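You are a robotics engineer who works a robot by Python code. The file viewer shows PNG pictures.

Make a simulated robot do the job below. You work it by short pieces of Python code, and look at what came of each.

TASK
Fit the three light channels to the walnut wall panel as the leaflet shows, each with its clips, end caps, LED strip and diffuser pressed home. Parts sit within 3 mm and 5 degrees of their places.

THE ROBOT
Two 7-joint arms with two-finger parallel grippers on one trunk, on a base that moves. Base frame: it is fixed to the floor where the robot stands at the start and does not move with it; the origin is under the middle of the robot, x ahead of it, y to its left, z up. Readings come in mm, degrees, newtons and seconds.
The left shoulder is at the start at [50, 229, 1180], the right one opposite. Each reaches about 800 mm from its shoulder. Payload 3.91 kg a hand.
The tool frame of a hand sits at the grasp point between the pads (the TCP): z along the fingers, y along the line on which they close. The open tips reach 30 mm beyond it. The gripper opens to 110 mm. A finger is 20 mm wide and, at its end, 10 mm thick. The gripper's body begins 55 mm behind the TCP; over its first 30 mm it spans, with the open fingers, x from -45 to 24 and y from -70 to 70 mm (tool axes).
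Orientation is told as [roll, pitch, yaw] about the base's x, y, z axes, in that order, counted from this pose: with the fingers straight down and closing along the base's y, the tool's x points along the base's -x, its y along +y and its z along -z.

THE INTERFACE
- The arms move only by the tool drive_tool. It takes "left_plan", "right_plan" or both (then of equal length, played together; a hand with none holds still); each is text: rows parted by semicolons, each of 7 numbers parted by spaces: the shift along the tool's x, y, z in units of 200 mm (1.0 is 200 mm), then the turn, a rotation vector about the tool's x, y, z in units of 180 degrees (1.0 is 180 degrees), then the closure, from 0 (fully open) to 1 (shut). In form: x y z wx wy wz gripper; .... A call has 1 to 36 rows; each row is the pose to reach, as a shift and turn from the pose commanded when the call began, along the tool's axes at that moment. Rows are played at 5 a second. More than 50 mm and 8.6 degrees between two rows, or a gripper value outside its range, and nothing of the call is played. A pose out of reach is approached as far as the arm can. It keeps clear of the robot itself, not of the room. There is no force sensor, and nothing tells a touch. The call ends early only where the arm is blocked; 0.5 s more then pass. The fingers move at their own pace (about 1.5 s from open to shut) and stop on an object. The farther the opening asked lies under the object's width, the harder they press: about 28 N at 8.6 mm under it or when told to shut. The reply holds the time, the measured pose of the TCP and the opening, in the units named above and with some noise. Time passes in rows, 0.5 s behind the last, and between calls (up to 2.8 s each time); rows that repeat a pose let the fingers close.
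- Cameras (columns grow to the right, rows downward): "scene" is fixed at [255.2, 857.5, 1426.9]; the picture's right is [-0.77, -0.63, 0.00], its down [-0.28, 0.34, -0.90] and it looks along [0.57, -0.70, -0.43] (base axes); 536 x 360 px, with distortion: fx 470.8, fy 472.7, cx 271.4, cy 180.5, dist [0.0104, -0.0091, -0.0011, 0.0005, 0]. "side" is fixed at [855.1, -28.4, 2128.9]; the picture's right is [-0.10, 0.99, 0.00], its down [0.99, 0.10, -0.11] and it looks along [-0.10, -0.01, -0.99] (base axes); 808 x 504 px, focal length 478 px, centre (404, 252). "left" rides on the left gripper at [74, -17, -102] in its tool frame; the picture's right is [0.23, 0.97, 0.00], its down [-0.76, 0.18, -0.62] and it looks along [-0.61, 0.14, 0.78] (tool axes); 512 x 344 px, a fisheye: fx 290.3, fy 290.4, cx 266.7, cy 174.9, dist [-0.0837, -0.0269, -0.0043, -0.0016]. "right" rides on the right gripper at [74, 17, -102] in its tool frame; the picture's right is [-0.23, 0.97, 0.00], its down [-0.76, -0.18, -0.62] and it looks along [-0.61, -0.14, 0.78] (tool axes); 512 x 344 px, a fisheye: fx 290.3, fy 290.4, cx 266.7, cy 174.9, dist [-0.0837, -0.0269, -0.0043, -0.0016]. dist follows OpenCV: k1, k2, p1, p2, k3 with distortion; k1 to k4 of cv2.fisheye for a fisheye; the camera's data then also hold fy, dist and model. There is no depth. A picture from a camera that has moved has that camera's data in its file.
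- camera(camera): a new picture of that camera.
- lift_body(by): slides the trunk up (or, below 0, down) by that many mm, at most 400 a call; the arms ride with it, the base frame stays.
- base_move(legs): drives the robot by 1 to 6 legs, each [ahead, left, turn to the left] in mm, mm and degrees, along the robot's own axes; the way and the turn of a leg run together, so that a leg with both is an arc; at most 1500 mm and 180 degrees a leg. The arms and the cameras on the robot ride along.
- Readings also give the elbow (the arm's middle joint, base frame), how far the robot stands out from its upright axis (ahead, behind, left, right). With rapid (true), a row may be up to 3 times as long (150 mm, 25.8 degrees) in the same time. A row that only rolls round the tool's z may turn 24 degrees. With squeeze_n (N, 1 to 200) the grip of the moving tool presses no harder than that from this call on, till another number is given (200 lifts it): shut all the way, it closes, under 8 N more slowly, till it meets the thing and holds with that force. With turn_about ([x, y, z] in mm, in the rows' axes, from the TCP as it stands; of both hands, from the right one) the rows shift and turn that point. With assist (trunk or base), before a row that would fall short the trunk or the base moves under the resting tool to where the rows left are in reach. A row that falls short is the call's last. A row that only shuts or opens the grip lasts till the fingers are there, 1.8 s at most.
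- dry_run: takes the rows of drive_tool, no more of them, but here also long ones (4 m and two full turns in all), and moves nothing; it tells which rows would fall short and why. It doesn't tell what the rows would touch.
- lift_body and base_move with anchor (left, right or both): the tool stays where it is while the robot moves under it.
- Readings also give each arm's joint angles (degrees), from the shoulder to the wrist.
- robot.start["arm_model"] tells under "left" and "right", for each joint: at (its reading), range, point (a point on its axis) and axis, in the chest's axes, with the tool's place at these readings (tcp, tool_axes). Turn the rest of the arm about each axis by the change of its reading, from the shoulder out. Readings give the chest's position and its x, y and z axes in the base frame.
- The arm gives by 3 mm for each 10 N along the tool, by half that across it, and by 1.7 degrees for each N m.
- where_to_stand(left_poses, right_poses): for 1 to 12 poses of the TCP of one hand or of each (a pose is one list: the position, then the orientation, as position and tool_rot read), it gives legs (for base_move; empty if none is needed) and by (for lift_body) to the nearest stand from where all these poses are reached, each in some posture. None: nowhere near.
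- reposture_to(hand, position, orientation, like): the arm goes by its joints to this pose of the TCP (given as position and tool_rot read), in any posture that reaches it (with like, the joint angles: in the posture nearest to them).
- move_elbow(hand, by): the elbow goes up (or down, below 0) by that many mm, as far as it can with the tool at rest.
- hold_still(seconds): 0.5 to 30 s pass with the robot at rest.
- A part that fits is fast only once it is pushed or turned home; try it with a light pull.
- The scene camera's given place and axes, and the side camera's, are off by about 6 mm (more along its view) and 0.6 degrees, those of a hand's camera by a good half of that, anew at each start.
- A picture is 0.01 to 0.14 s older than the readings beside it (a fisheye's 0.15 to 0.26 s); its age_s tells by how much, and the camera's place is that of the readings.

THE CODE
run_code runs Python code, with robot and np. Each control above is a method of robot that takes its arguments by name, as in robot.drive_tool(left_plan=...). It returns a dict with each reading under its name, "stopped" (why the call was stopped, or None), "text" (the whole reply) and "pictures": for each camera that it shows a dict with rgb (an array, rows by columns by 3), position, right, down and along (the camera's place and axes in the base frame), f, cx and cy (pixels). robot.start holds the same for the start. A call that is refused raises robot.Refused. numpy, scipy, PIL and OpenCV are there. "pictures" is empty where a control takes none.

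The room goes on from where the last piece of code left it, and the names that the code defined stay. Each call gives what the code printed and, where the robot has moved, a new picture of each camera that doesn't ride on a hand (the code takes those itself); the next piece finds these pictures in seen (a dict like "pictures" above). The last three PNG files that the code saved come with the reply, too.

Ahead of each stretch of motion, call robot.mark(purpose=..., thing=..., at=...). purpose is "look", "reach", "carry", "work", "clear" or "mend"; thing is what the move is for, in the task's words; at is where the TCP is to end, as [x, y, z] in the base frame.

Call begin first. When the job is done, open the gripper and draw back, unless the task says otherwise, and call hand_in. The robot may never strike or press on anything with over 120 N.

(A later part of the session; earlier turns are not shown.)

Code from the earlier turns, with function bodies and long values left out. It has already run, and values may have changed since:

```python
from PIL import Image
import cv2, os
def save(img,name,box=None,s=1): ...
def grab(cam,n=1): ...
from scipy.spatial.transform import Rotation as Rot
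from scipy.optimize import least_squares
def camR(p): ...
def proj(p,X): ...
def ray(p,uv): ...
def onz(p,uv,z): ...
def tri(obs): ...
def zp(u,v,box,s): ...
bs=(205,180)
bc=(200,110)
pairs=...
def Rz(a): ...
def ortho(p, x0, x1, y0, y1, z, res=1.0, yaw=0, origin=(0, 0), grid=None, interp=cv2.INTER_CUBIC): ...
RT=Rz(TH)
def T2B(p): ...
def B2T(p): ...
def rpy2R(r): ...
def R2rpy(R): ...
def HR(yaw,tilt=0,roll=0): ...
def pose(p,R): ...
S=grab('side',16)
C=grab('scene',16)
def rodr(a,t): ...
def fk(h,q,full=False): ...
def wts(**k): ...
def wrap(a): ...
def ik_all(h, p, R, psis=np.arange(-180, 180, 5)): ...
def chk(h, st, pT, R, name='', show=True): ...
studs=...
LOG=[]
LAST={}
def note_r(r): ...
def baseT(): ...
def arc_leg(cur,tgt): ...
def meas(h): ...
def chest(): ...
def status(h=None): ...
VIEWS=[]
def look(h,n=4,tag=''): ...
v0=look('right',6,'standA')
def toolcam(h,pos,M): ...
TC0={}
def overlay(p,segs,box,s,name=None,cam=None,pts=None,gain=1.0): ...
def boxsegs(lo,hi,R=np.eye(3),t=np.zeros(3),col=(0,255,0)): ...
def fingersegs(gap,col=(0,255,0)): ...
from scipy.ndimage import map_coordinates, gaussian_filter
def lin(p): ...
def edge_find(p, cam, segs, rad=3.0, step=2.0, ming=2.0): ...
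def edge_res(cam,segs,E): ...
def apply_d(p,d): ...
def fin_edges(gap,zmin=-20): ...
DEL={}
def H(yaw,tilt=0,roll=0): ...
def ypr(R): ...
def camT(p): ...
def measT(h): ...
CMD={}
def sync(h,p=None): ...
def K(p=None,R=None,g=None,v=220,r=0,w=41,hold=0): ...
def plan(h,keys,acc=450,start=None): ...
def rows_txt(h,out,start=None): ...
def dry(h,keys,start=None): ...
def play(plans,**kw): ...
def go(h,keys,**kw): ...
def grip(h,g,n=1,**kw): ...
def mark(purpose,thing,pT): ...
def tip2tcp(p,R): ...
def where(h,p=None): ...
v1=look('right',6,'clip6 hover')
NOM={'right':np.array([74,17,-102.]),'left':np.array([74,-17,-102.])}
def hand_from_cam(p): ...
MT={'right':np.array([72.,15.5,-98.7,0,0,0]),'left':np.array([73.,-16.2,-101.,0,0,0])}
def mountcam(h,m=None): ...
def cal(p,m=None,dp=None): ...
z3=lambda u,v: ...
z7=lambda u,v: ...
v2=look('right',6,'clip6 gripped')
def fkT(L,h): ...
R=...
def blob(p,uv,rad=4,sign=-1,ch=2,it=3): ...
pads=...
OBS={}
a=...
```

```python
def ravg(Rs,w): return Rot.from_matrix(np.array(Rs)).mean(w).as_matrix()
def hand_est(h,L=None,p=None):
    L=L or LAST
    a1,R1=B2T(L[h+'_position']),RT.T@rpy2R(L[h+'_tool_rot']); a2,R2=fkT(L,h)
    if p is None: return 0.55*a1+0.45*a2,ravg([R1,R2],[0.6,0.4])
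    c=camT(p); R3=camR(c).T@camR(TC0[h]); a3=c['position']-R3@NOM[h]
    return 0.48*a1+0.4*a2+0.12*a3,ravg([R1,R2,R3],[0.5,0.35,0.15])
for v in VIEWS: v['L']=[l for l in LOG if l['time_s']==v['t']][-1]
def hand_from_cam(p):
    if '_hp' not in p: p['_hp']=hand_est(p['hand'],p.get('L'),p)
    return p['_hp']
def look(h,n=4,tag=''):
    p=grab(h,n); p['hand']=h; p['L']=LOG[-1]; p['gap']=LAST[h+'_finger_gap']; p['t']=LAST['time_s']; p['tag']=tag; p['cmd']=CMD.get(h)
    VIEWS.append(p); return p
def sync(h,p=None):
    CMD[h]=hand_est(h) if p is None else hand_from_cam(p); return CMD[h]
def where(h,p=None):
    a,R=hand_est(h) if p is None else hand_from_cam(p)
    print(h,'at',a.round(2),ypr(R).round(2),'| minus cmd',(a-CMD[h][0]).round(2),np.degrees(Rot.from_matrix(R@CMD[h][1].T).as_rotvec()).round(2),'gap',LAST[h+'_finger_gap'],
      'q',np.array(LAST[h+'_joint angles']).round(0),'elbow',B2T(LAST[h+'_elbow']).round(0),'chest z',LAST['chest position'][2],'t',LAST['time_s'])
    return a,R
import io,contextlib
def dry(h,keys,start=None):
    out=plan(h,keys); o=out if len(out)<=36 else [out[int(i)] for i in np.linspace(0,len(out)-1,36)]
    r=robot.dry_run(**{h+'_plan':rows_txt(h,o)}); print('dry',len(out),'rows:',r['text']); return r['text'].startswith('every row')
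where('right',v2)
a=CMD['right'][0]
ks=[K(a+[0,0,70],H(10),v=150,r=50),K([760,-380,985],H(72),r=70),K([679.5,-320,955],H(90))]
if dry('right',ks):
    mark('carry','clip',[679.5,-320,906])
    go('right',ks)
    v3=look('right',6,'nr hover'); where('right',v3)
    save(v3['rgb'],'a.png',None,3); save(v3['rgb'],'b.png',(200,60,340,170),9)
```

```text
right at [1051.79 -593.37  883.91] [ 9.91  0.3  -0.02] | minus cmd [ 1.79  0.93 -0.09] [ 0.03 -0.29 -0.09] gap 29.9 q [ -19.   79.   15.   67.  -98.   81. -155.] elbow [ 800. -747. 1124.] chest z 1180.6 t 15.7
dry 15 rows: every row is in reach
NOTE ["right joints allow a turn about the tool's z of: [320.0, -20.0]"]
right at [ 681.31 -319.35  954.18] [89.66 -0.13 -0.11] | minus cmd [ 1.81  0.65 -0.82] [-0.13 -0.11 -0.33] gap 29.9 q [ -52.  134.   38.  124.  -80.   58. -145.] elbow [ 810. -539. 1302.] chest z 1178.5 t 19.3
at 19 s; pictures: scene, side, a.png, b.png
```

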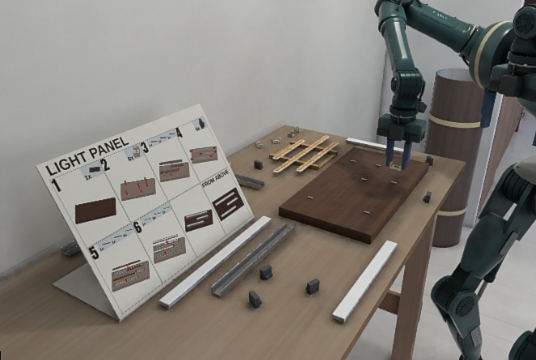

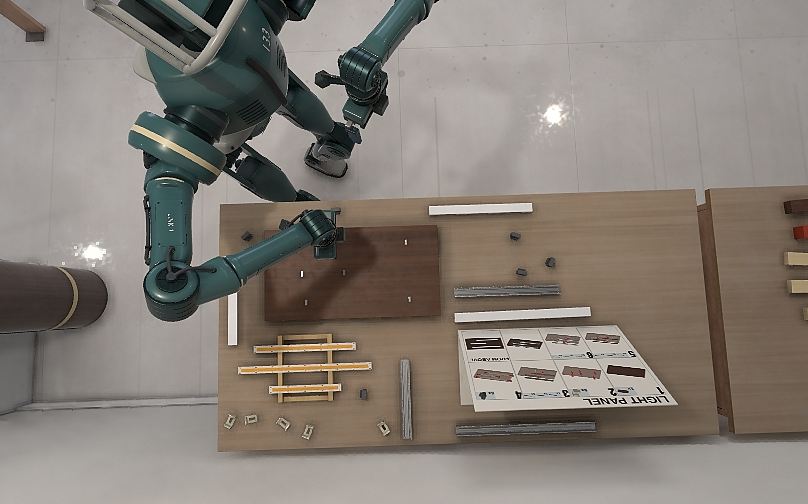

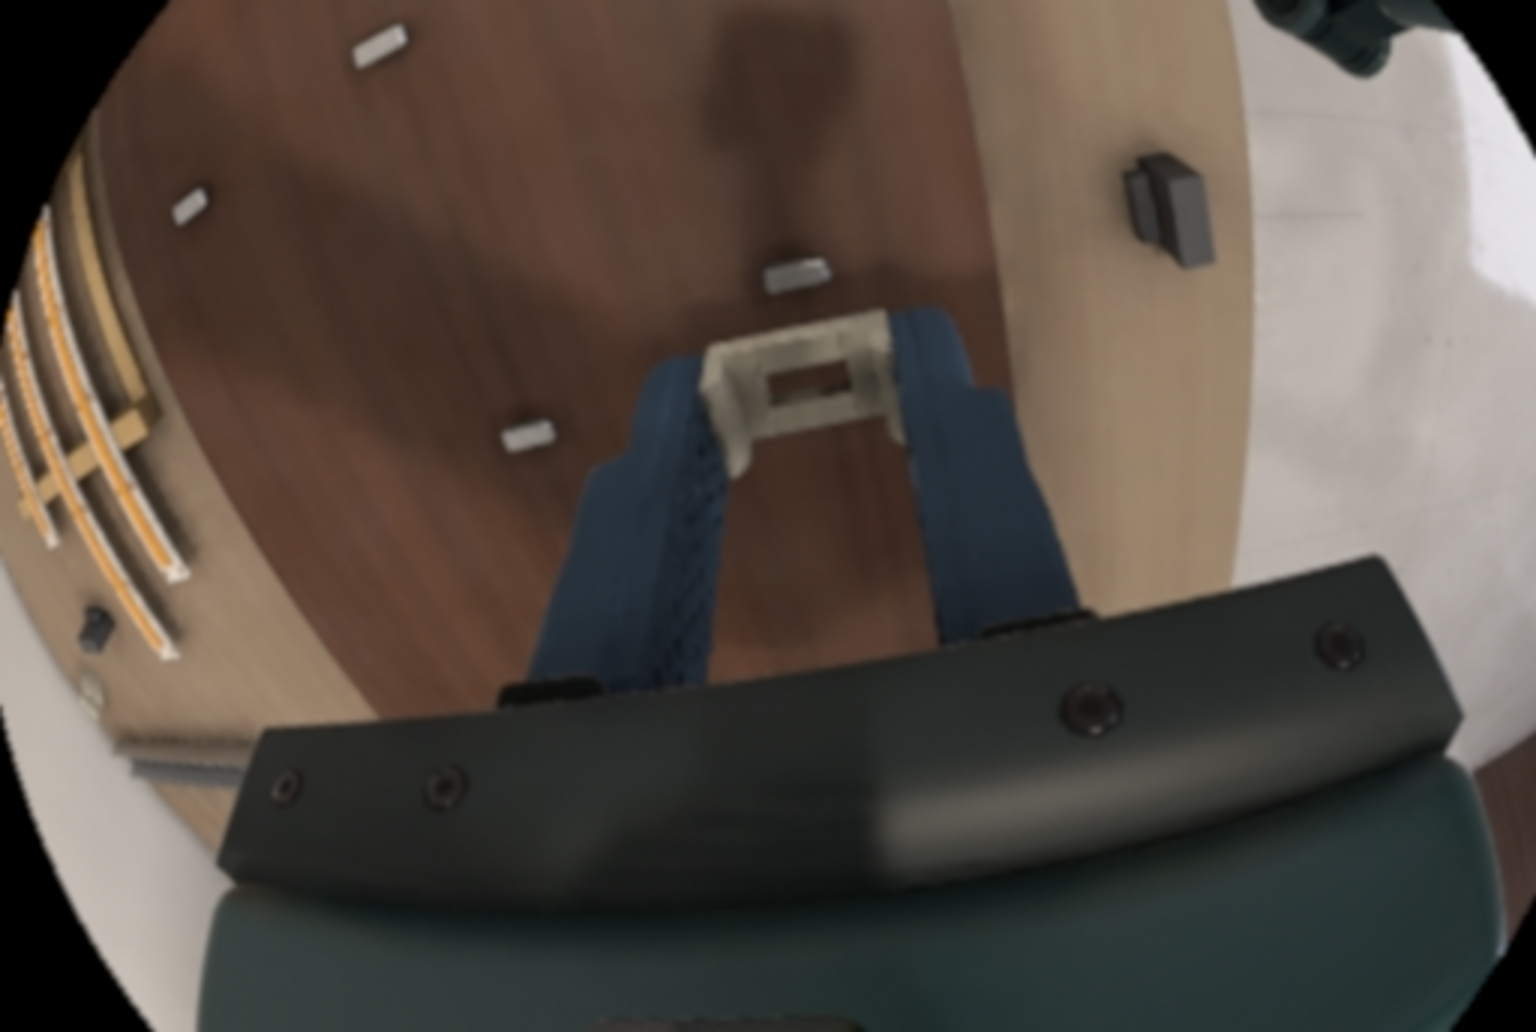

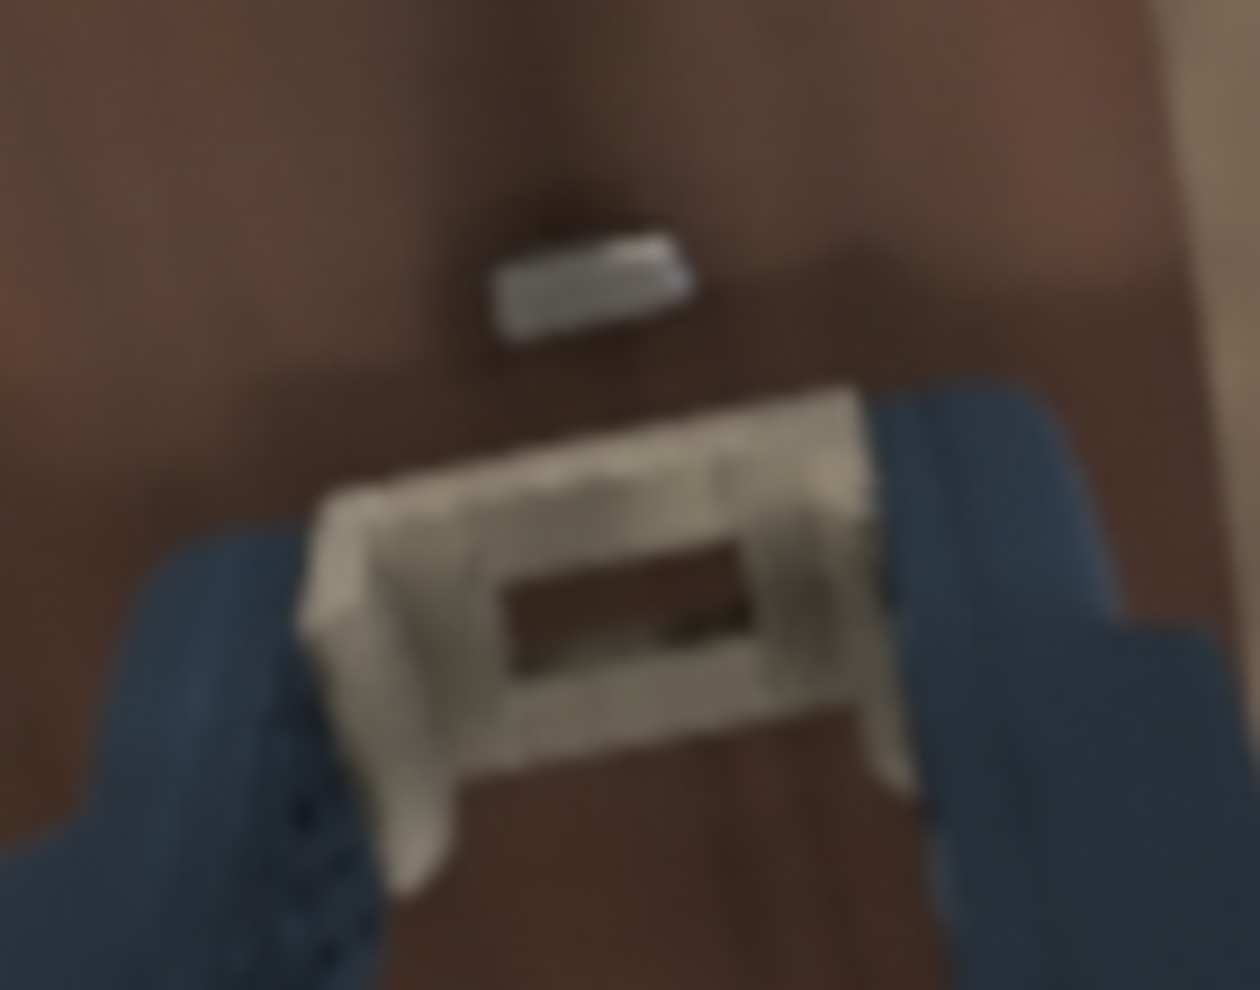

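```python
def sblob(p,uv,rad=16,frac=0.45):
    # centroid of a light grey stud on the dark panel (blue channel)
    from scipy.ndimage import label
    img=lin(p)[:,:,2]; u=np.array(uv,float)
    gx,gy=np.meshgrid(np.arange(-rad,rad+.01,.25),np.arange(-rad,rad+.01,.25)); rr=np.hypot(gx,gy)
    for i in range(2):
        v=map_coordinates(img,[u[1]+gy,u[0]+gx],order=1); pk=np.median(v[rr<max(1,rad/10)]); bg=np.percentile(v[rr<rad],40)
        lb,n=label(v>bg+frac*(pk-bg)); k=lb[np.unravel_index(np.argmax(np.where(rr<2,v,-1)),v.shape)]; w=(lb==k)
        u=u+np.array([gx[w].mean(),gy[w].mean()])
    return u
PAR={} # name -> [value array, prior array, sigma array]
def par(n,v,s): PAR[n]=[np.array(v,float),np.array(v,float),np.ones(len(v))*s]
par('m_right',[74,17,-102,0,0,0],np.array([2.5,2.5,2.5,.3,.3,.3])); par('m_left',[74,-17,-102,0,0,0],np.array([2.5,2.5,2.5,.3,.3,.3]))
par('c_side',np.zeros(6),np.array([4,4,8,.4,.4,.4])); par('c_scene',np.zeros(6),np.array([4,4,8,.4,.4,.4]))
par('panel',[755,-275.5,0,871.5,237,460],np.array([20,20,2,5,5,5])); par('table',[555,1203,-636,0,849.5],np.array([20,20,20,2,5]))
par('studz',[2.0],0.3); par('stripz',[861.5],5)
for k,s in studs.items(): par('s_'+k,[s[0]-761,s[1]+277],10)
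def pan(g): q=g('panel'); return Rz(np.radians(q[2])),np.array([q[0],q[1],q[3]])
def stud(g,k): R,t=pan(g); s=g('s_'+k); return t+R@np.array([s[0],s[1],g('studz')[0]])
def pcorner(g,i,j): R,t=pan(g); q=g('panel'); return t+R@np.array([i*q[4]/2,j*q[5]/2,0])
def tcorner(g,i,v): q=g('table'); return Rz(np.radians(q[3]))@np.array([q[i]-880,q[2]+636+v,0])+[880,-636,q[4]]
G=lambda n:PAR[n][0]
def vcam(g,p):
    if p.get('hand'): return cal(p,g('m_'+p['hand']),g(p['dpn']))
    return apply_d(camT(p),g('c_'+p['name']))
def addview(p):
    if 'dpn' not in p: p['dpn']='dp%d'%len([k for k in PAR if k.startswith('dp')]); par(p['dpn'],np.zeros(6),np.array([.6,.6,.6,.06,.06,.06]))
PO=[] # (view, point function, uv, sigma)
EO=[] # (view, segments function, edge points, sigma)
def add_edges(p,segf,rad=3,sig=0.6,step=6,ming=3):
    E=edge_find(p,vcam(G,p),segf(G),rad,step,ming); EO.append((p,segf,E,sig)); return E
def solve(free=None,verbose=True):
    names=[n for n in PAR if free is None or n in free]; idx=np.cumsum([0]+[len(PAR[n][0]) for n in names])
    act=lambda p: free is None or free is True or p.get('dpn') in free or any(not n.startswith('dp') for n in free)
    po=[o for o in PO if act(o[0])]; eo=[o for o in EO if act(o[0])]
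    def f(x):
        d={n:x[idx[i]:idx[i+1]] for i,n in enumerate(names)}; g=lambda n:d[n] if n in d else PAR[n][0]; cams={}
        def cm(p):
            if id(p) not in cams: cams[id(p)]=vcam(g,p)
            return cams[id(p)]
        r=[(proj(cm(p),fn(g))[0]-uv)/s for p,fn,uv,s in po]+[edge_res(cm(p),fn(g),E)/s for p,fn,E,s in eo]
        r=np.concatenate(r); r=np.sign(r)*np.sqrt(2*4*(np.sqrt(1+r*r/4)-1))
        return np.concatenate([r]+[(d[n]-PAR[n][1])/PAR[n][2] for n in names])
    o=least_squares(f,np.concatenate([PAR[n][0] for n in names]),x_scale=np.concatenate([np.minimum(PAR[n][2],2) for n in names]),max_nfev=12,ftol=1e-4)
    sd=np.sqrt(np.diag(np.linalg.inv(o.jac.T@o.jac)))
    for i,n in enumerate(names):
        PAR[n][0]=o.x[idx[i]:idx[i+1]].copy()
        if verbose and not n.startswith('p_'): print(n,PAR[n][0],'+-',sd[idx[i]:idx[i+1]])
    for h in ('left','right'): MT[h]=G('m_'+h).copy()
    for v in VIEWS:
        if 'dpn' in v: v['dp']=G(v['dpn'])
    for n in ('side','scene'): DEL[n]=G('c_'+n)
    print('cost',round(o.cost,1),'n',len(o.fun))
for v in (v0,v1,v2,v3): addview(v)
PAR['m_right'][0]=MT['right'].copy()
for v,dct in ((v0,{'mr':(694,39),'nr':(963,70),'fr':(588,167),'ml':(866,210),'fl':(958,524)}),(v3,{'mr':(380,46),'nr':(797,275),'fr':(190,206),'ml':(528,436)})):
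    for k,uv in dct.items(): PO.append((v,lambda g,k=k:stud(g,k),sblob(v,z3(*uv),16 if v is v3 else 9),0.3))
for k,(a,b) in pairs.items():
    if k.startswith('s_'):
        PO.append((S,lambda g,k=k[2:]:stud(g,k)+[0,0,1],sblob(S,zp(*a,bs,5),5),0.3)); PO.append((C,lambda g,k=k[2:]:stud(g,k),zp(*b,bc,5)+[0,0.2],0.5))
for k in pads:
    if k=='Sb1': continue
    par('p_'+k,onz(cal(v1),OBS[k][0][1],861.5)[0,:2],20)
    for v,uv in OBS[k]: PO.append((v,lambda g,k=k:np.r_[g('p_'+k),g('stripz')],uv,0.25))
def pedge(i0,j0,i1,j1,t0=0.02,t1=0.98): return lambda g:[(pcorner(g,i0,j0)+t0*(pcorner(g,i1,j1)-pcorner(g,i0,j0)),pcorner(g,i0,j0)+t1*(pcorner(g,i1,j1)-pcorner(g,i0,j0)))]
def tedge(i,va,vb): return lambda g:[(tcorner(g,i,va),tcorner(g,i,vb))]
def tend(t0,t1): return lambda g:[(tcorner(g,0,0)+t0*(tcorner(g,1,0)-tcorner(g,0,0)),tcorner(g,0,0)+t1*(tcorner(g,1,0)-tcorner(g,0,0)))]
solve(verbose=False)
EL=[(v0,pedge(1,-1,1,1)),(v0,pedge(1,1,-1,1,0.02,0.55)),(v0,pedge(1,-1,-1,-1,0.02,0.17)),(v0,pedge(-1,-1,-1,1,0.42,0.8)),(v0,tedge(1,10,320)),(v0,tedge(0,370,600)),(v0,tend(0.62,0.98)),
(v3,pedge(1,-1,1,1,0.2,0.8)),(v3,pedge(-1,-1,-1,1,0.12,0.44)),(v3,tedge(0,190,430)),(v1,tend(0.66,0.93)),(v2,tend(0.7,0.78)),
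(S,pedge(1,-1,1,1)),(S,pedge(-1,-1,-1,1)),(S,pedge(1,1,-1,1)),(S,tedge(0,10,1200)),(S,tedge(1,10,500)),(S,tend(0.02,0.98)),(C,pedge(1,-1,1,1)),(C,pedge(1,-1,-1,-1)),(C,tedge(1,10,450)),(C,tend(0.02,0.12)),(C,tend(0.65,0.95))]
for rad in (4,2):
    EO.clear()
    for v,fn in EL: add_edges(v,fn,rad,1.0,8)
    solve(verbose=rad==2)
for (v,fn,E,s) in EO: r=edge_res(vcam(G,v),fn(G),E); print(v.get('tag',v.get('name')),len(E),np.round(r.mean(),2),np.round(r.std(),2),end=' | ')
print([np.round(proj(vcam(G,p),fn(G))[0]-uv,1).tolist() for p,fn,uv,s in PO[:21]])
```

```text
cost 11.2 n 181
cost 58.8 n 548
m_right [ 71.52  17.41 -99.83  -0.36  -0.09  -0.12] +- [1.35 1.26 1.81 0.13 0.13 0.15]
m_left [  74.  -17. -102.    0.    0.   -0.] +- [2.5 2.5 2.5 0.3 0.3 0.3]
c_side [ 0.42 -0.16 -0.87  0.04  0.06  0.34] +- [3.27 3.3  4.16 0.16 0.15 0.16]
c_scene [ 0.54 -0.55 -5.8  -0.    0.13  0.03] +- [3.35 3.08 5.78 0.13 0.14 0.18]
panel [ 757.01 -275.58   -0.45  874.23  239.19  460.98] +- [1.48 1.58 0.18 1.93 0.84 1.89]
table [ 556.74 1204.64 -634.54   -0.28  851.51] +- [1.5  2.6  1.47 0.17 2.21]
studz [2.38] +- [0.28]
stripz [863.41] +- [2.51]
s_nr [-75.32 -45.42] +- [0.34 0.85]
s_nl [-74.73 144.66] +- [0.84 1.13]
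s_mr [   0.28 -130.59] +- [0.33 0.92]
s_ml [  0.39 -20.27] +- [0.3  0.79]
s_fr [  75.38 -120.47] +- [0.45 0.89]
s_fl [ 75.23 149.79] +- [0.57 0.93]
dp0 [ 0.48 -0.22 -0.18  0.02  0.   -0.02] +- [0.53 0.5  0.52 0.06 0.06 0.05]
dp1 [-0.09  0.07 -0.15  0.01  0.01 -0.02] +- [0.43 0.42 0.53 0.06 0.06 0.05]
dp2 [ 0.08  0.02  0.16 -0.01 -0.01  0.02] +- [0.43 0.43 0.48 0.06 0.06 0.05]
dp3 [-0.46  0.1   0.04 -0.01 -0.02  0.01] +- [0.54 0.54 0.51 0.06 0.06 0.06]
cost 31.0 n 557
standA 32 -0.24 0.27 | standA 8 0.71 0.07 | standA 2 0.08 0.29 | standA 14 -0.02 0.12 | standA 14 -0.15 0.22 | standA 15 0.03 0.08 | standA 11 0.14 0.09 | nr hover 24 0.25 0.3 | nr hover 12 0.05 0.21 | nr hover 21 0.0 0.07 | clip6 hover 26 -0.05 0.12 | clip6 gripped 11 0.08 0.08 | side 20 0.1 0.39 | side 20 -0.08 0.14 | side 9 -0.8 0.78 | side 54 -0.02 0.07 | side 23 0.05 0.32 | side 29 -0.02 0.11 | scene 11 0.11 0.11 | scene 5 -0.09 0.07 | scene 8 0.07 0.1 | scene 2 0.37 0.06 | scene 5 -0.07 0.13 | [[-0.2, -0.0], [-0.2, 0.1], [-0.1, 0.0], [-0.4, 0.4], [0.0, -0.2], [0.1, 0.0], [0.0, -0.0], [0.1, -0.0], [0.3, -0.2], [0.1, -0.3], [0.2, 0.1], [0.1, 0.0], [0.2, -0.2], [0.0, -0.1], [0.0, 0.5], [0.1, 0.0], [0.0, 0.1], [0.1, 0.0], [-0.1, 0.0], [0.1, 0.1], [-0.1, 0.1]]
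at 19 s; pictures: none, as the robot has not moved
```

```python
def hp(p):
    a,R=hand_from_cam(p); dp=p.get('dp')
    if dp is not None: a=a+dp[:3]; R=Rot.from_rotvec(np.radians(dp[3:])).as_matrix()@R
    return a,R
# clip frame: x = across (towards the camera is -x), y = along its length, z up, origin under its middle
def clipsegs(R,t,d):
    w,tb,sw,sl=d; T=lambda *p:R@np.array(p,float)+t
    return [(T(-w/2,-11,0),T(-w/2,11,0)),(T(w/2,-9.5,tb),T(w/2,9.5,tb)),(T(-sw/2,-6,tb),T(-sw/2,6,tb)),(T(sw/2,-6,tb),T(sw/2,6,tb)),(T(-sw/2+.8,-sl/2,tb),T(sw/2-1.5,-sl/2,tb)),(T(-sw/2+.8,sl/2,tb),T(sw/2-1.5,sl/2,tb))]
a2,R2=hp(v2); zt=G('table')[4]; print('clip bottom below TCP',a2[2]-zt)
def held_fit(v,zb,Rrel,x0=(0,0,0,0),d0=(18,3.5,6.4,14.8),freed=False,use=range(6)):
    # pose in tool axes: Rrel = clip axes in tool axes, zb = depth of the clip's bottom along its own down axis from the TCP
    cam=mountcam(v['hand']); x=np.r_[x0,d0].astype(float)
    def ps(x): return Rrel@Rz(np.radians(x[2]))@rodr(np.array([0,1.,0]),np.radians(x[3])),Rrel@np.array([x[0],x[1],-zb])
    sg=lambda x:[s for i,s in enumerate(clipsegs(*ps(x),x[4:])) if i in use]
    for rad in (4,2.5,1.5):
        E=edge_find(v,cam,sg(x),rad,1.5,2)
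        o=least_squares(lambda x:np.r_[edge_res(cam,sg(x),E)/0.4,x[3]/0.3,(x[4:]-d0)/(3 if freed else 0.02)],x,loss='soft_l1'); x=o.x
    r=edge_res(cam,sg(x),E); print('held',x,[round(float(np.mean([a for a,e in zip(r,E) if e[0]==i] or [np.nan])),2) for i in range(len(use))])
    return ps(x),x,sg(x)
(Rc,tc),x,sg=held_fit(v3,a2[2]-zt,R2.T@Rz(np.radians(ypr(R2)[0])),freed=True)
im1=overlay(v3,sg,(220,80,320,170),8,cam=mountcam('right'),gain=1.4)
(Rc2,tc2),x2,sg2=held_fit(v2,a2[2]-zt,R2.T@Rz(np.radians(ypr(R2)[0])),x0=x[:4],d0=x[4:],freed=True)
c3=vcam(G,v3); Rp,tp=pan(G); s=stud(G,'nr'); s[2]=tp[2]
im2=overlay(v3,boxsegs([-7,-2.5,0],[7,2.5,3],Rp,s),(245,72,285,117),16,cam=c3,gain=1.4)
Image.fromarray(np.hstack([im1,im2])).save('a.png')
print(tc,s)
```

```text
clip bottom below TCP 32.56535651409854
held [-0.48  1.8   0.03 -0.   17.84  4.29  6.53 13.91] [0.0, 0.0, -0.0, 0.0, -0.01, -0.0]
held [ 1.7   1.16 -0.14 -0.   18.28  0.38  6.71 14.51] [-0.0, -0.0, 0.0, 0.01, 0.0, 0.0]
[ 0.65  1.82 32.56] [ 681.33 -320.41  874.23]
at 19 s; pictures: a.png
```

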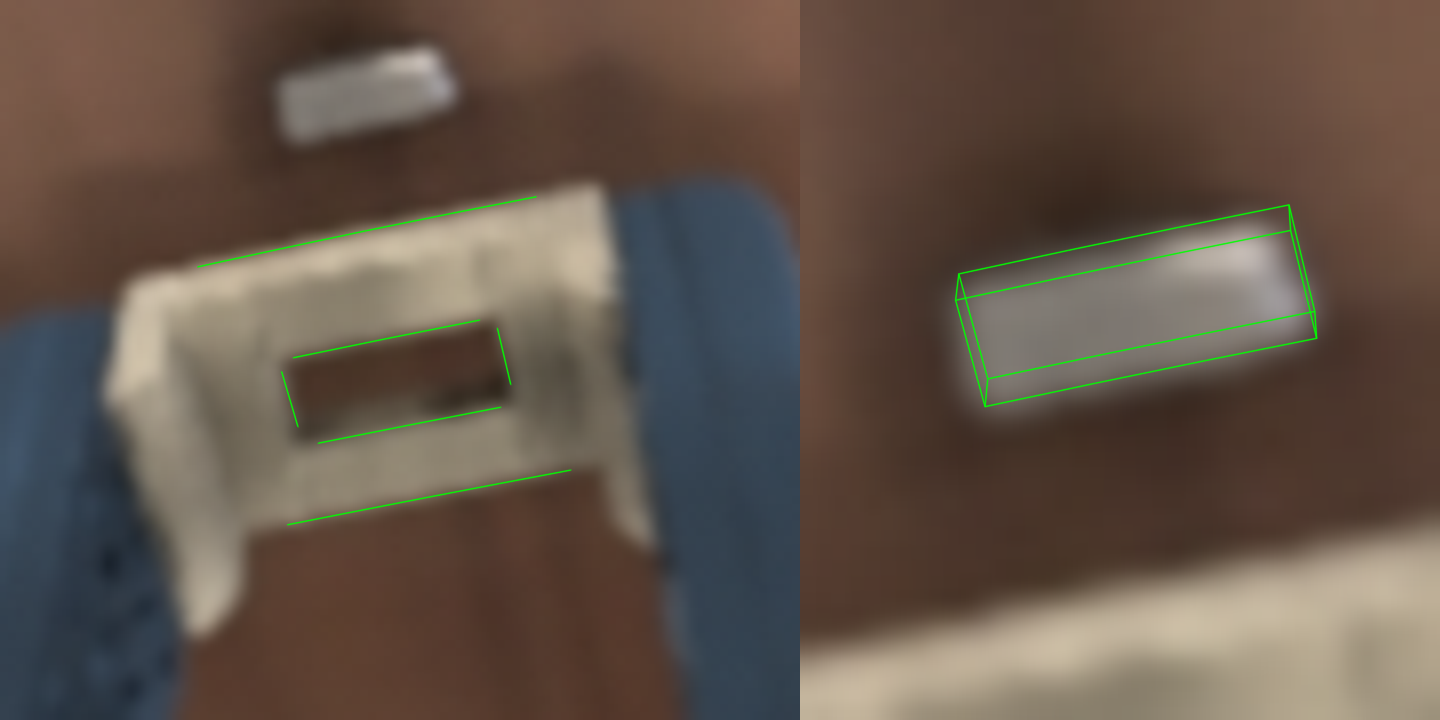

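```python
CD=(18,4.0,6.5,14.0)
def hpg(g,p):
    a,R=hand_from_cam(p); dp=g(p['dpn']); return a+dp[:3],Rot.from_rotvec(np.radians(dp[3:])).as_matrix()@R
Rrel6=R2.T@Rz(np.radians(ypr(R2)[0]))
par('h6',[-0.5,0],np.array([3,0.15]))
def heldsegs(g,v):
    a2,R2_=hpg(g,v2); zb=a2[2]-g('table')[4]; a,R=hpg(g,v); q=g('h6')
    return clipsegs(R@Rrel6,a+R@Rrel6@np.array([q[0],q[1],-zb]),CD)
E=edge_find(v3,mountcam('right'),sg,1.5,4,2); EO.append((v3,lambda g:heldsegs(g,v3),E,0.5))
solve()
a2,R2=hp(v2); zb=a2[2]-G('table')[4]
(Rc,tc),x,sg=held_fit(v3,zb,Rrel6,d0=CD)
def seat(k): Rp,tp=pan(G); s=stud(G,k); s[2]=tp[2]; return s
def hand_for(Rw,tw,Rc,tc): R=Rw@Rc.T; return tw-R@tc,R
pt,Rt=hand_for(pan(G)[0]@Rz(np.radians(90)),seat('nr'),Rc,tc); print(pt,ypr(Rt))
CMD['right']=hp(v3)
go('right',[K(pt+[0,0,6],Rt,v=80)])
v4=look('right',6,'nr close'); where('right',v4); addview(v4)
Rp,tp=pan(G)
overlay(v4,boxsegs([-7,-2.5,0],[7,2.5,3],Rp,seat('nr'))[:0],(220,80,320,170),10,'a.png',cam=vcam(G,v4),gain=1.4)
save(v4['rgb'],'b.png',None,2.5)
```

```text
m_right [ 72.12  15.84 -99.73  -0.4   -0.16  -0.06] +- [1.16 0.34 1.81 0.13 0.12 0.13]
m_left [  74.  -17. -102.    0.    0.   -0.] +- [2.5 2.5 2.5 0.3 0.3 0.3]
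c_side [ 0.38  0.09 -1.3  -0.04  0.02  0.42] +- [3.26 3.29 3.65 0.15 0.15 0.15]
c_scene [-0.38 -1.06 -4.61  0.01  0.13  0.06] +- [3.27 3.05 5.66 0.13 0.14 0.18]
panel [ 758.72 -276.56   -0.54  874.22  239.22  461.11] +- [0.72 1.28 0.17 1.89 0.79 1.79]
table [ 557.92 1206.17 -636.02   -0.37  851.5 ] +- [1.11 1.92 0.74 0.15 1.92]
studz [2.37] +- [0.28]
stripz [863.15] +- [2.5]
s_nr [-75.35 -45.46] +- [0.33 0.83]
s_nl [-74.86 144.66] +- [0.82 1.12]
s_mr [   0.24 -130.62] +- [0.33 0.87]
s_ml [  0.36 -20.29] +- [0.3  0.78]
s_fr [  75.37 -120.51] +- [0.44 0.85]
s_fl [ 75.21 149.82] +- [0.57 0.92]
dp0 [ 0.59 -0.01 -0.13  0.03 -0.   -0.02] +- [0.52 0.47 0.52 0.06 0.06 0.05]
dp1 [-0.1   0.13 -0.17  0.01  0.01 -0.02] +- [0.43 0.42 0.51 0.06 0.06 0.05]
dp2 [ 0.09  0.07  0.13 -0.01 -0.01  0.02] +- [0.43 0.42 0.47 0.06 0.06 0.05]
dp3 [-0.6  -0.21  0.04 -0.01 -0.02  0.01] +- [0.52 0.49 0.48 0.06 0.06 0.06]
h6 [-0.96  0.02] +- [1.15 0.15]
cost 32.5 n 590
held [-0.96  0.04 -0.04  0.03 18.    4.    6.5  14.  ] [0.05, 0.03, -0.05, -0.1, 0.08, -0.06]
[ 682.98 -320.35  906.76] [89.5   0.33 -0.04]
NOTE ["right joints allow a turn about the tool's z of: [310.0, -30.0]"]
right at [ 683.86 -319.6   912.86] [89.72  0.56 -0.31] | minus cmd [0.88 0.75 0.1 ] [ 0.22 -0.28  0.22] gap 29.9 q [ -59.  135.   36.  123.  -88.   53. -142.] elbow [ 816. -522. 1283.] chest z 1180.0 t 20.3
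at 20 s; pictures: scene, side, a.png, b.png
```

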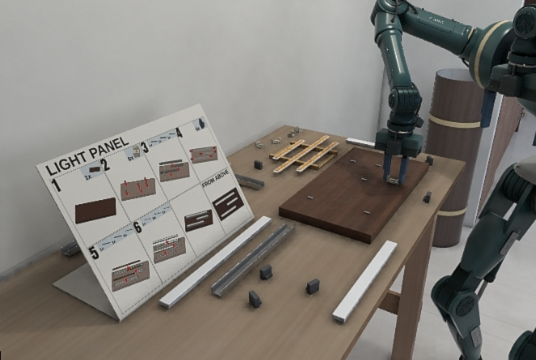

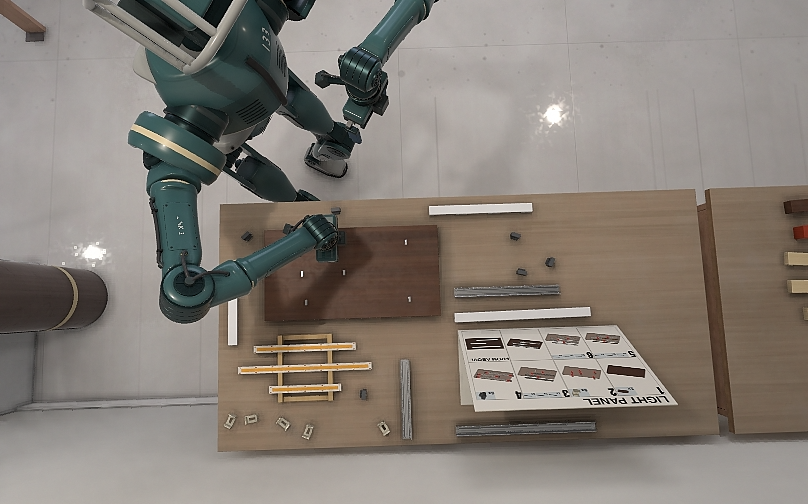

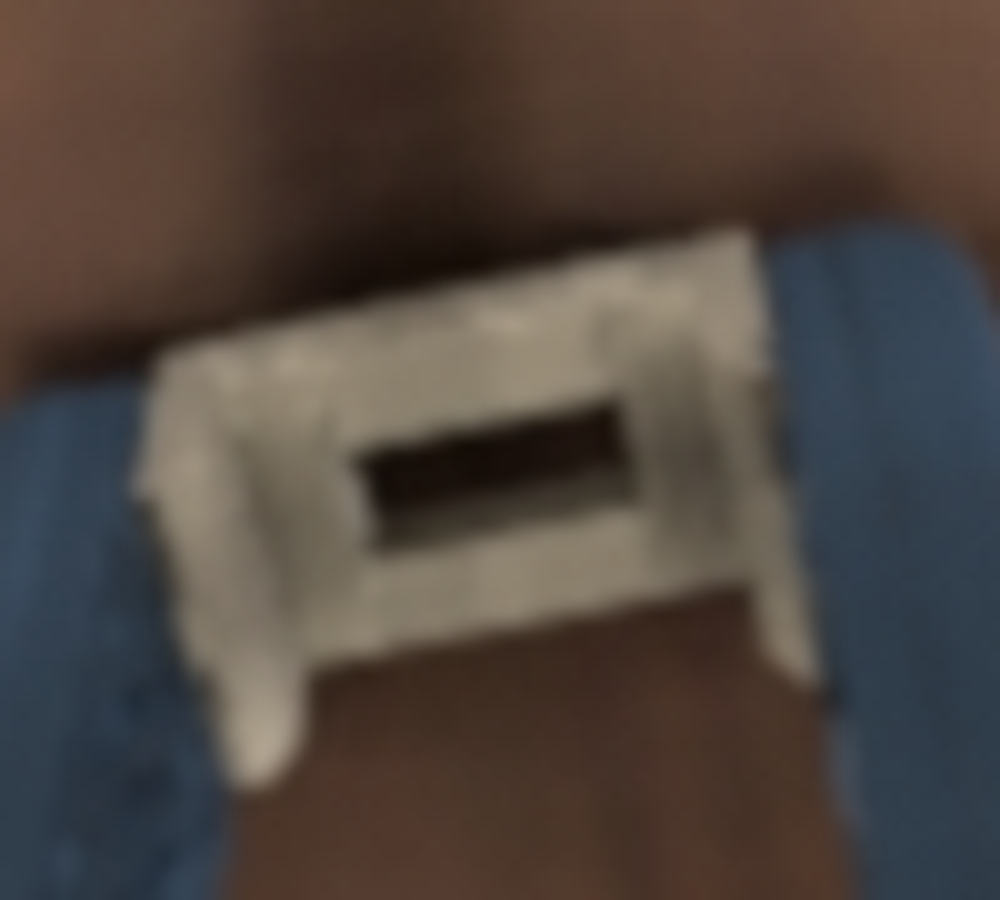

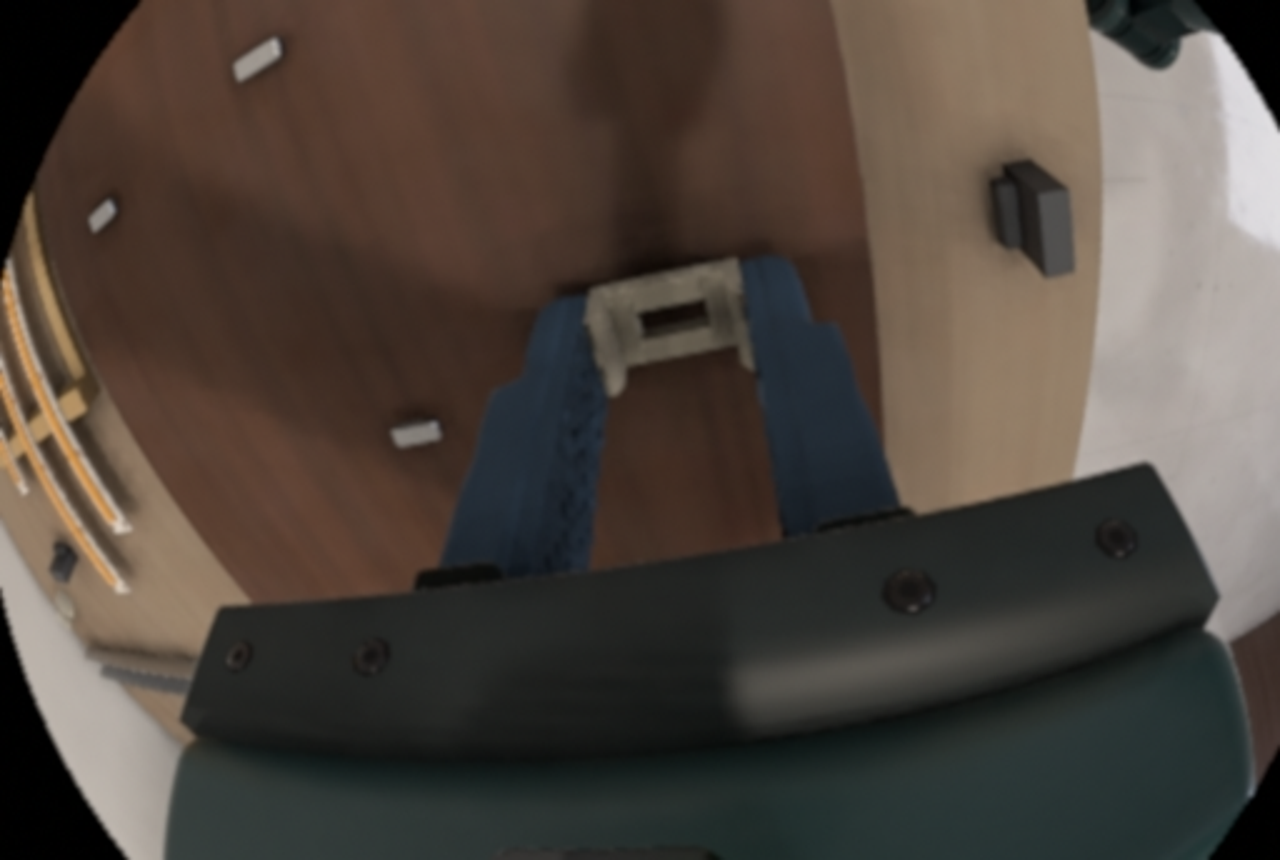

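```python
import itertools
def hull_mask(m,cam,lo,hi,R=np.eye(3),t=np.zeros(3)):
    pts=np.concatenate([np.linspace(a,b,8) for a,b,_ in boxsegs(lo,hi,R,t)])
    cv2.fillConvexPoly(m,cv2.convexHull(np.round(proj(cam,pts)).astype(np.int32)),1)
def occ(v,extra=()):
    h=v['hand']; cam=mountcam(h); m=np.zeros((344,512),np.uint8); g=v['gap']
    for sg in (1,-1):
        for (z0,z1,th) in ((8,31,11),(-55,12,18)):
            ys=sorted([sg*(g/2-1),sg*(g/2+th)]); hull_mask(m,cam,[-11,ys[0],z0],[11,ys[1],z1])
    if h=='right': poly=[(0,344),(60,250),(88,236),(160,222),(280,210),(440,180),(468,176),(495,220),(512,260),(512,344)]
    else: poly=[(0,344),(20,250),(45,205),(68,168),(130,184),(250,208),(380,226),(445,230),(470,290),(480,344)]
    cv2.fillPoly(m,[np.array(poly,np.int32)],1)
    for e in extra: hull_mask(m,cam,*e)
    yy,xx=np.mgrid[:344,:512]; m[np.hypot(xx-266.7,yy-174.9)>262]=1
    return cv2.dilate(m,np.ones((7,7),np.uint8))
def visible(m,uv,b=4):
    uv=np.atleast_2d(uv); ok=(uv[:,0]>b)&(uv[:,0]<511-b)&(uv[:,1]>b)&(uv[:,1]<343-b)
    i=np.clip(np.round(uv).astype(int),0,[511,343]); return ok&(m[i[:,1],i[:,0]]==0)
FREE_STUDS=set(studs)
def sil_edges(cam):
    # top edges of panel and table which are outlines for this camera
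    c=cam['position']; out=[]; Rp,tp=pan(G); q=Rp.T@(c-tp)
    if q[0]<115: out.append(pedge(1,-1,1,1))
    if q[0]>-115: out.append(pedge(-1,-1,-1,1))
    if q[1]<225: out.append(pedge(1,1,-1,1,0.03,0.97))
    if q[1]>-225: out.append(pedge(1,-1,-1,-1,0.03,0.97))
    if c[0]>565: out.append(tedge(0,10,900))
    if c[1]>-630: out.append(tend(0.02,0.98))
    return out
def locate(v,extra=(),show=None,maxd=330,more=(),keep=True):
    addview(v); m=occ(v,extra); po=[];eo=[]
    for rad in (5,2):
        PO[:]=[o for o in PO if o[0] is not v]; EO[:]=[o for o in EO if o[0] is not v]; cam=vcam(G,v); po=[];eo=[]
        for k in FREE_STUDS:
            X=stud(G,k); box=proj(cam,[X+[a,b,0] for a in(-8,8) for b in (-4,4)]); dist=np.linalg.norm(X-cam['position'])
            if visible(m,box).all() and dist<400: po.append((v,lambda g,k=k:stud(g,k),sblob(v,proj(cam,X)[0],float(np.clip(290/dist*13,7,26))),0.3))
        for fn in sil_edges(cam)+list(more):
            sg=fn(G); E=edge_find(v,cam,sg,rad,8,4)
            E=[e for e in E if visible(m,e[2])[0] and np.linalg.norm(sg[e[0]][0]+e[1]*(sg[e[0]][1]-sg[e[0]][0])-cam['position'])<maxd]
            if len(E)>=3: eo.append((v,fn,E,1.0))
        PO.extend(po); EO.extend(eo)
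        with contextlib.redirect_stdout(io.StringIO()) as f: solve(free=[v['dpn']])
    cam=vcam(G,v); print(f.getvalue().split('\n')[0])
    print('  pts',[np.round(proj(cam,fn(G))[0]-uv,1).tolist() for p,fn,uv,s in po],'edges',[(len(E),round(float(np.mean(edge_res(cam,fn(G),E))),2),round(float(np.std(edge_res(cam,fn(G),E))),2)) for p,fn,E,s in eo])
    if show:
        im=overlay(v,[],(0,0,512,344),2.5,cam=cam); 
        for q in [e[2] for o in eo for e in o[2]]+[o[2] for o in po]: cv2.circle(im,tuple(np.round((q+.5)*2.5-.5).astype(int)),2,(0,255,0),-1)
        Image.fromarray(im).save(show)
    return hp(v)
CLIPBOX=[([-12,-16,15],[12,16,36])]
a,R=locate(v4,CLIPBOX)
solve(verbose=False)
a2,R2=hp(v2); zb=a2[2]-G('table')[4]; a,R=hp(v4)
(Rc,tc),x,sg=held_fit(v4,zb,Rrel6,d0=CD)
print(MT['right'],G('panel'),G('table'),G(v4['dpn']))
print('clip minus seat',a+R@tc-seat('nr'),np.degrees(Rot.from_matrix(R@Rc@(pan(G)[0]@Rz(np.pi/2)).T).as_rotvec()))
```

```text
dp4 [-0.63 -0.31  4.99 -0.02 -0.02  0.02] +- [0.15 0.2  0.21 0.06 0.05 0.06]
  pts [[-0.3, 0.0], [-0.3, 0.1]] edges [(10, 0.42, 0.6), (10, -0.21, 0.16), (11, -0.67, 0.09)]
cost 59.2 n 631
held [-0.18  0.12  0.13 -0.17 18.03  4.02  6.5  14.  ] [0.26, -0.08, -0.21, -0.14, 0.29, -0.28]
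[  71.92   16.12 -100.81   -0.38   -0.21   -0.09] [ 759.4  -275.89   -0.54  872.39  240.59  463.42] [ 558.46 1208.45 -636.34   -0.36  850.92] [-0.4  -0.26  3.06 -0.01 -0.01  0.01]
clip minus seat [ 0.33  0.8  10.91] [ 0.41 -0.28  0.41]
at 20 s; pictures: none, as the robot has not moved
```

```python
n=look('right',4,'nr close2'); print(n['age_s'],v4['age_s'],n['position'],v4['position'])
g1=cv2.cvtColor(v4['rgb'],cv2.COLOR_RGB2GRAY); g2=cv2.cvtColor(n['rgb'],cv2.COLOR_RGB2GRAY)
print(np.abs(n['flt']-v4['flt']).mean())
for uv in ((258/2.5,60/2.5),(416/2.5,434/2.5),(103/2.5,216/2.5)): print(sblob(v4,uv),sblob(n,uv))
print(LOG[-1])
```

```text
0.24 0.24 [ 709.7 -303.7 1011.6] [ 709.7 -303.7 1011.6]
2.5541711457323966
[102.51  23.23] [102.51  23.23]
[166.14 173.32] [166.14 173.32]
[40.38 85.79] [40.38 85.8 ]
{'stopped': None, 'time_s': 20.3, 'left_position': [451.3, -144.1, 1129.4], 'left_tool_rot': [0.0, 0.0, 68.6], 'left_finger_gap': 110.1, 'left_joint angles': [94.7, 23.1, -68.2, 112.3, -76.4, 110.0, -87.6], 'left_elbow': [186.8, -47.8, 1215.3], 'right_position': [720.7, -225.7, 913.7], 'right_tool_rot': [-0.3, -0.6, 97.3], 'right_finger_gap': 29.9, 'right_joint angles': [-59.2, 134.8, 35.9, 122.9, -87.8, 52.8, -141.8], 'right_elbow': [877.7, -410.0, 1282.6], "right joints allow a turn about the tool's z of": [310.0, -30.0], 'trunk travel left (down, up)': [-400.0, 103.0], 'robot x, y, heading': [376.5, -488.1, 69.0], 'stands out': [417.0, 295.0, 397.0, 513.0], 'chest position': [372.9, -487.9, 1180.0], 'chest axes': [[0.3639, 0.9314, 0.0], [-0.9314, 0.3639, 0.0], [0.0, 0.0, 1.0]]}
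at 20 s; pictures: none, as the robot has not moved
```

```python
VIEWS.pop()
r=note_r(robot.hold_still(seconds=0.5))
v5=look('right',4,'nr close3'); print(v5['age_s'],v5['position'],v4['position']); where('right',v5)
for uv in ((258/2.5,60/2.5),(416/2.5,434/2.5),(103/2.5,216/2.5)): print(sblob(v4,uv),sblob(v5,uv))
save(v5['rgb'],'a.png',(220,80,320,170),7)
```

```text
0.249 [ 709.6 -303.7 1011.6] [ 709.7 -303.7 1011.6]
right at [ 683.75 -319.66  912.87] [89.72  0.51 -0.31] | minus cmd [0.76 0.69 0.12] [ 0.17 -0.27  0.22] gap 29.9 q [ -59.  135.   36.  123.  -88.   53. -142.] elbow [ 816. -522. 1283.] chest z 1180.0 t 20.8
[102.51  23.23] [98.25 26.03]
[166.14 173.32] [165.31 174.51]
[40.38 85.79] [36.55 90.12]
at 21 s; pictures: scene, side, a.png
```

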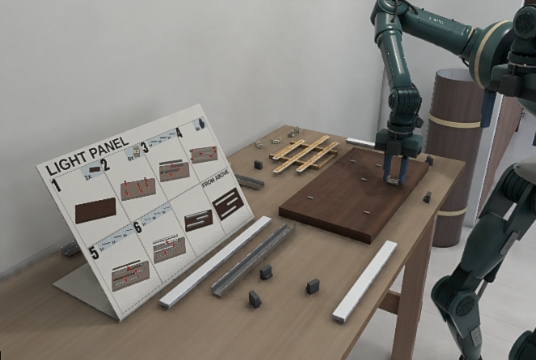

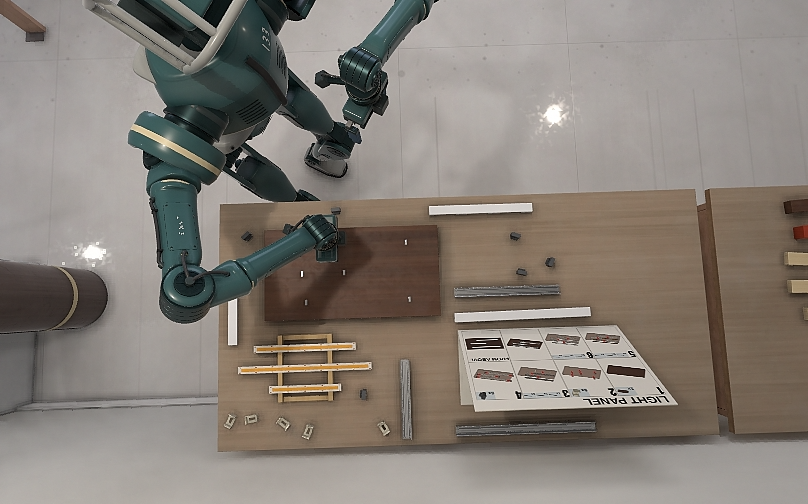

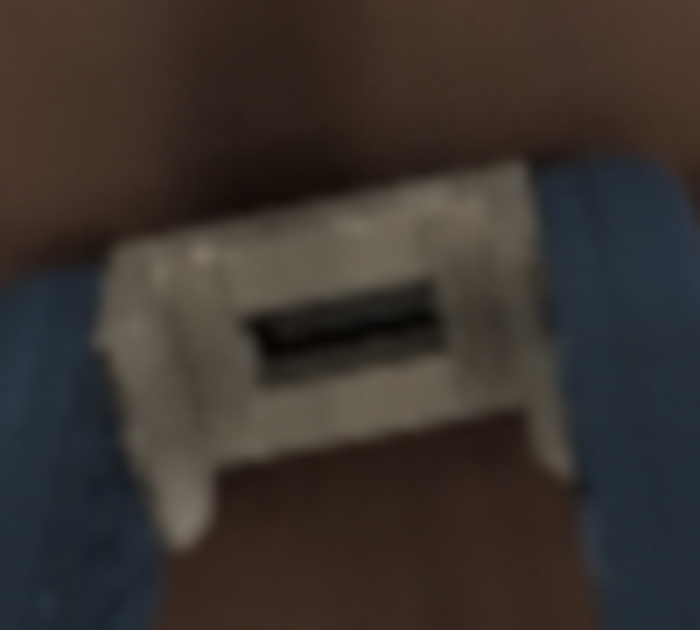

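```python
PAR[v1['dpn']][2]=np.array([3,3,8,.15,.15,.6]); PAR[v3['dpn']][2]=np.array([6,6,5,.15,.15,1.5]); PAR[v4['dpn']][2]=np.array([.7,.7,8,.1,.1,.1])
solve(verbose=False)
a,R=locate(v5,CLIPBOX)
solve()
a2,R2=hp(v2); zb=a2[2]-G('table')[4]; a,R=hp(v5)
(Rc,tc),x,sg=held_fit(v5,zb,Rrel6,d0=CD,use=(0,1,2,4,5))
print(zb,'clip minus seat',a+R@tc-seat('nr'),np.degrees(Rot.from_matrix(R@Rc@(pan(G)[0]@Rz(np.pi/2)).T).as_rotvec()))
Rp,tp=pan(G)
i1=overlay(v5,boxsegs([-6.5,-2.5,3],[6.5,2.5,3],Rp,seat('nr')),(245,105,295,150),14,cam=vcam(G,v5),gain=2.5)
i2=overlay(v5,[],(245,105,295,150),14,cam=vcam(G,v5),gain=2.5)
Image.fromarray(np.hstack([i1,i2])).save('a.png')
```

```text
cost 33.1 n 631
dp5 [-0.05 -0.7  -0.29  0.01  0.   -0.02] +- [0.15 0.2  0.19 0.06 0.05 0.06]
  pts [[0.1, -0.1], [0.0, -0.1]] edges [(9, 0.19, 0.41), (9, 0.1, 0.18), (11, -0.05, 0.07)]
m_right [ 72.54  15.79 -99.48  -0.47  -0.14  -0.01] +- [1.11 0.34 1.82 0.12 0.11 0.13]
m_left [  74.  -17. -102.    0.    0.    0.] +- [2.5 2.5 2.5 0.3 0.3 0.3]
c_side [ 0.33  0.03 -1.22 -0.03  0.03  0.41] +- [3.25 3.29 3.57 0.15 0.15 0.15]
c_scene [-0.3  -1.5  -4.49 -0.    0.13  0.05] +- [3.26 3.01 5.59 0.13 0.14 0.18]
panel [ 758.54 -276.3    -0.55  874.44  239.12  461.01] +- [0.61 1.27 0.16 1.88 0.75 1.73]
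table [ 557.77 1206.05 -635.86   -0.36  851.32] +- [1.09 1.86 0.81 0.15 1.92]
studz [2.4] +- [0.27]
stripz [863.84] +- [2.86]
s_nr [-75.39 -45.71] +- [0.32 0.82]
s_nl [-74.86 144.52] +- [0.81 1.11]
s_mr [   0.29 -130.65] +- [0.29 0.86]
s_ml [  0.27 -20.41] +- [0.3  0.77]
s_fr [  75.42 -120.47] +- [0.42 0.83]
s_fl [ 75.21 149.71] +- [0.56 0.91]
dp0 [ 0.51  0.06 -0.07  0.02  0.    0.  ] +- [0.51 0.46 0.53 0.06 0.06 0.06]
dp1 [-0.25  0.19 -0.77  0.04  0.05 -0.05] +- [0.63 0.59 1.   0.13 0.14 0.09]
dp2 [ 0.01  0.2  -0.03 -0.01 -0.01  0.01] +- [0.59 0.56 0.55 0.06 0.06 0.06]
dp3 [-0.98  0.09  0.19 -0.07 -0.14  0.13] +- [0.49 0.53 0.54 0.12 0.1  0.13]
h6 [-1.27  0.02] +- [1.11 0.15]
dp4 [-0.67  0.12  6.05  0.01  0.01 -0.01] +- [0.44 0.44 0.54 0.09 0.08 0.09]
dp5 [-0.02 -0.37 -0.08  0.01  0.   -0.01] +- [0.43 0.42 0.48 0.06 0.06 0.06]
cost 34.7 n 670
held [-1.26  0.02 -0.08 -0.01 18.    4.    6.5  13.99] [0.04, -0.01, -0.05, 0.42, -0.35]
32.55376450643803 clip minus seat [1.14 0.12 5.8 ] [ 0.22 -0.27  0.17]
at 21 s; pictures: a.png
```

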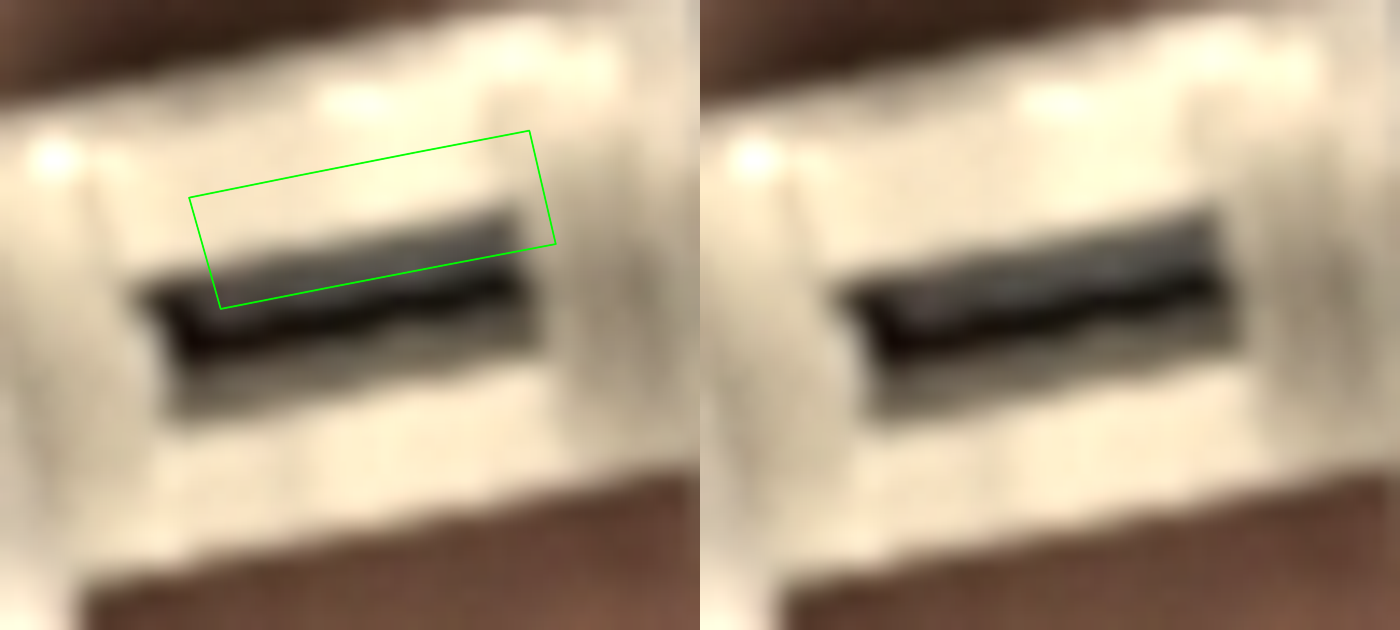

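```python
CMD['right']=(a.copy(),R.copy()); tgt=a+np.array([-1.2,-0.1,-5.8])
mark('work','clip',tgt)
go('right',[K(tgt+[0,0,4],None,v=15,r=1),K(tgt+[0,0,-6],None,v=14,hold=2)])
v6=look('right',4,'nr pressed'); where('right',v6); a6,R6=locate(v6,CLIPBOX)
(Rc6,tc6),x,sg=held_fit(v6,zb,Rrel6,d0=CD,use=(0,1))
print('clip minus seat',a6+R6@tc-seat('nr'))
save(np.clip(v6['flt']*1.5,0,255).astype(np.uint8),'a.png',(220,80,320,170),8)
```

```text
NOTE ["right joints allow a turn about the tool's z of: [310.0, -30.0]"]
right at [ 682.59 -320.91  909.23] [89.77  0.29 -0.48] | minus cmd [ 0.07 -0.77  8.24] [-0.23 -0.17  0.07] gap 29.9 q [ -60.  135.   36.  123.  -88.   52. -141.] elbow [ 812. -522. 1280.] chest z 1180.9 t 22.3
dp6 [-0.24 -0.35  0.02  0.01 -0.01 -0.01] +- [0.14 0.19 0.19 0.06 0.05 0.06]
  pts [[0.0, -0.1], [0.1, -0.0]] edges [(9, 0.21, 0.31), (10, -0.0, 0.17), (11, 0.03, 0.36)]
held [ -1.14 -72.68   3.07   0.    18.     4.     6.5   14.  ] [nan, nan]
clip minus seat [-0.14 -1.22  2.26]
at 22 s; pictures: scene, side, a.png
```

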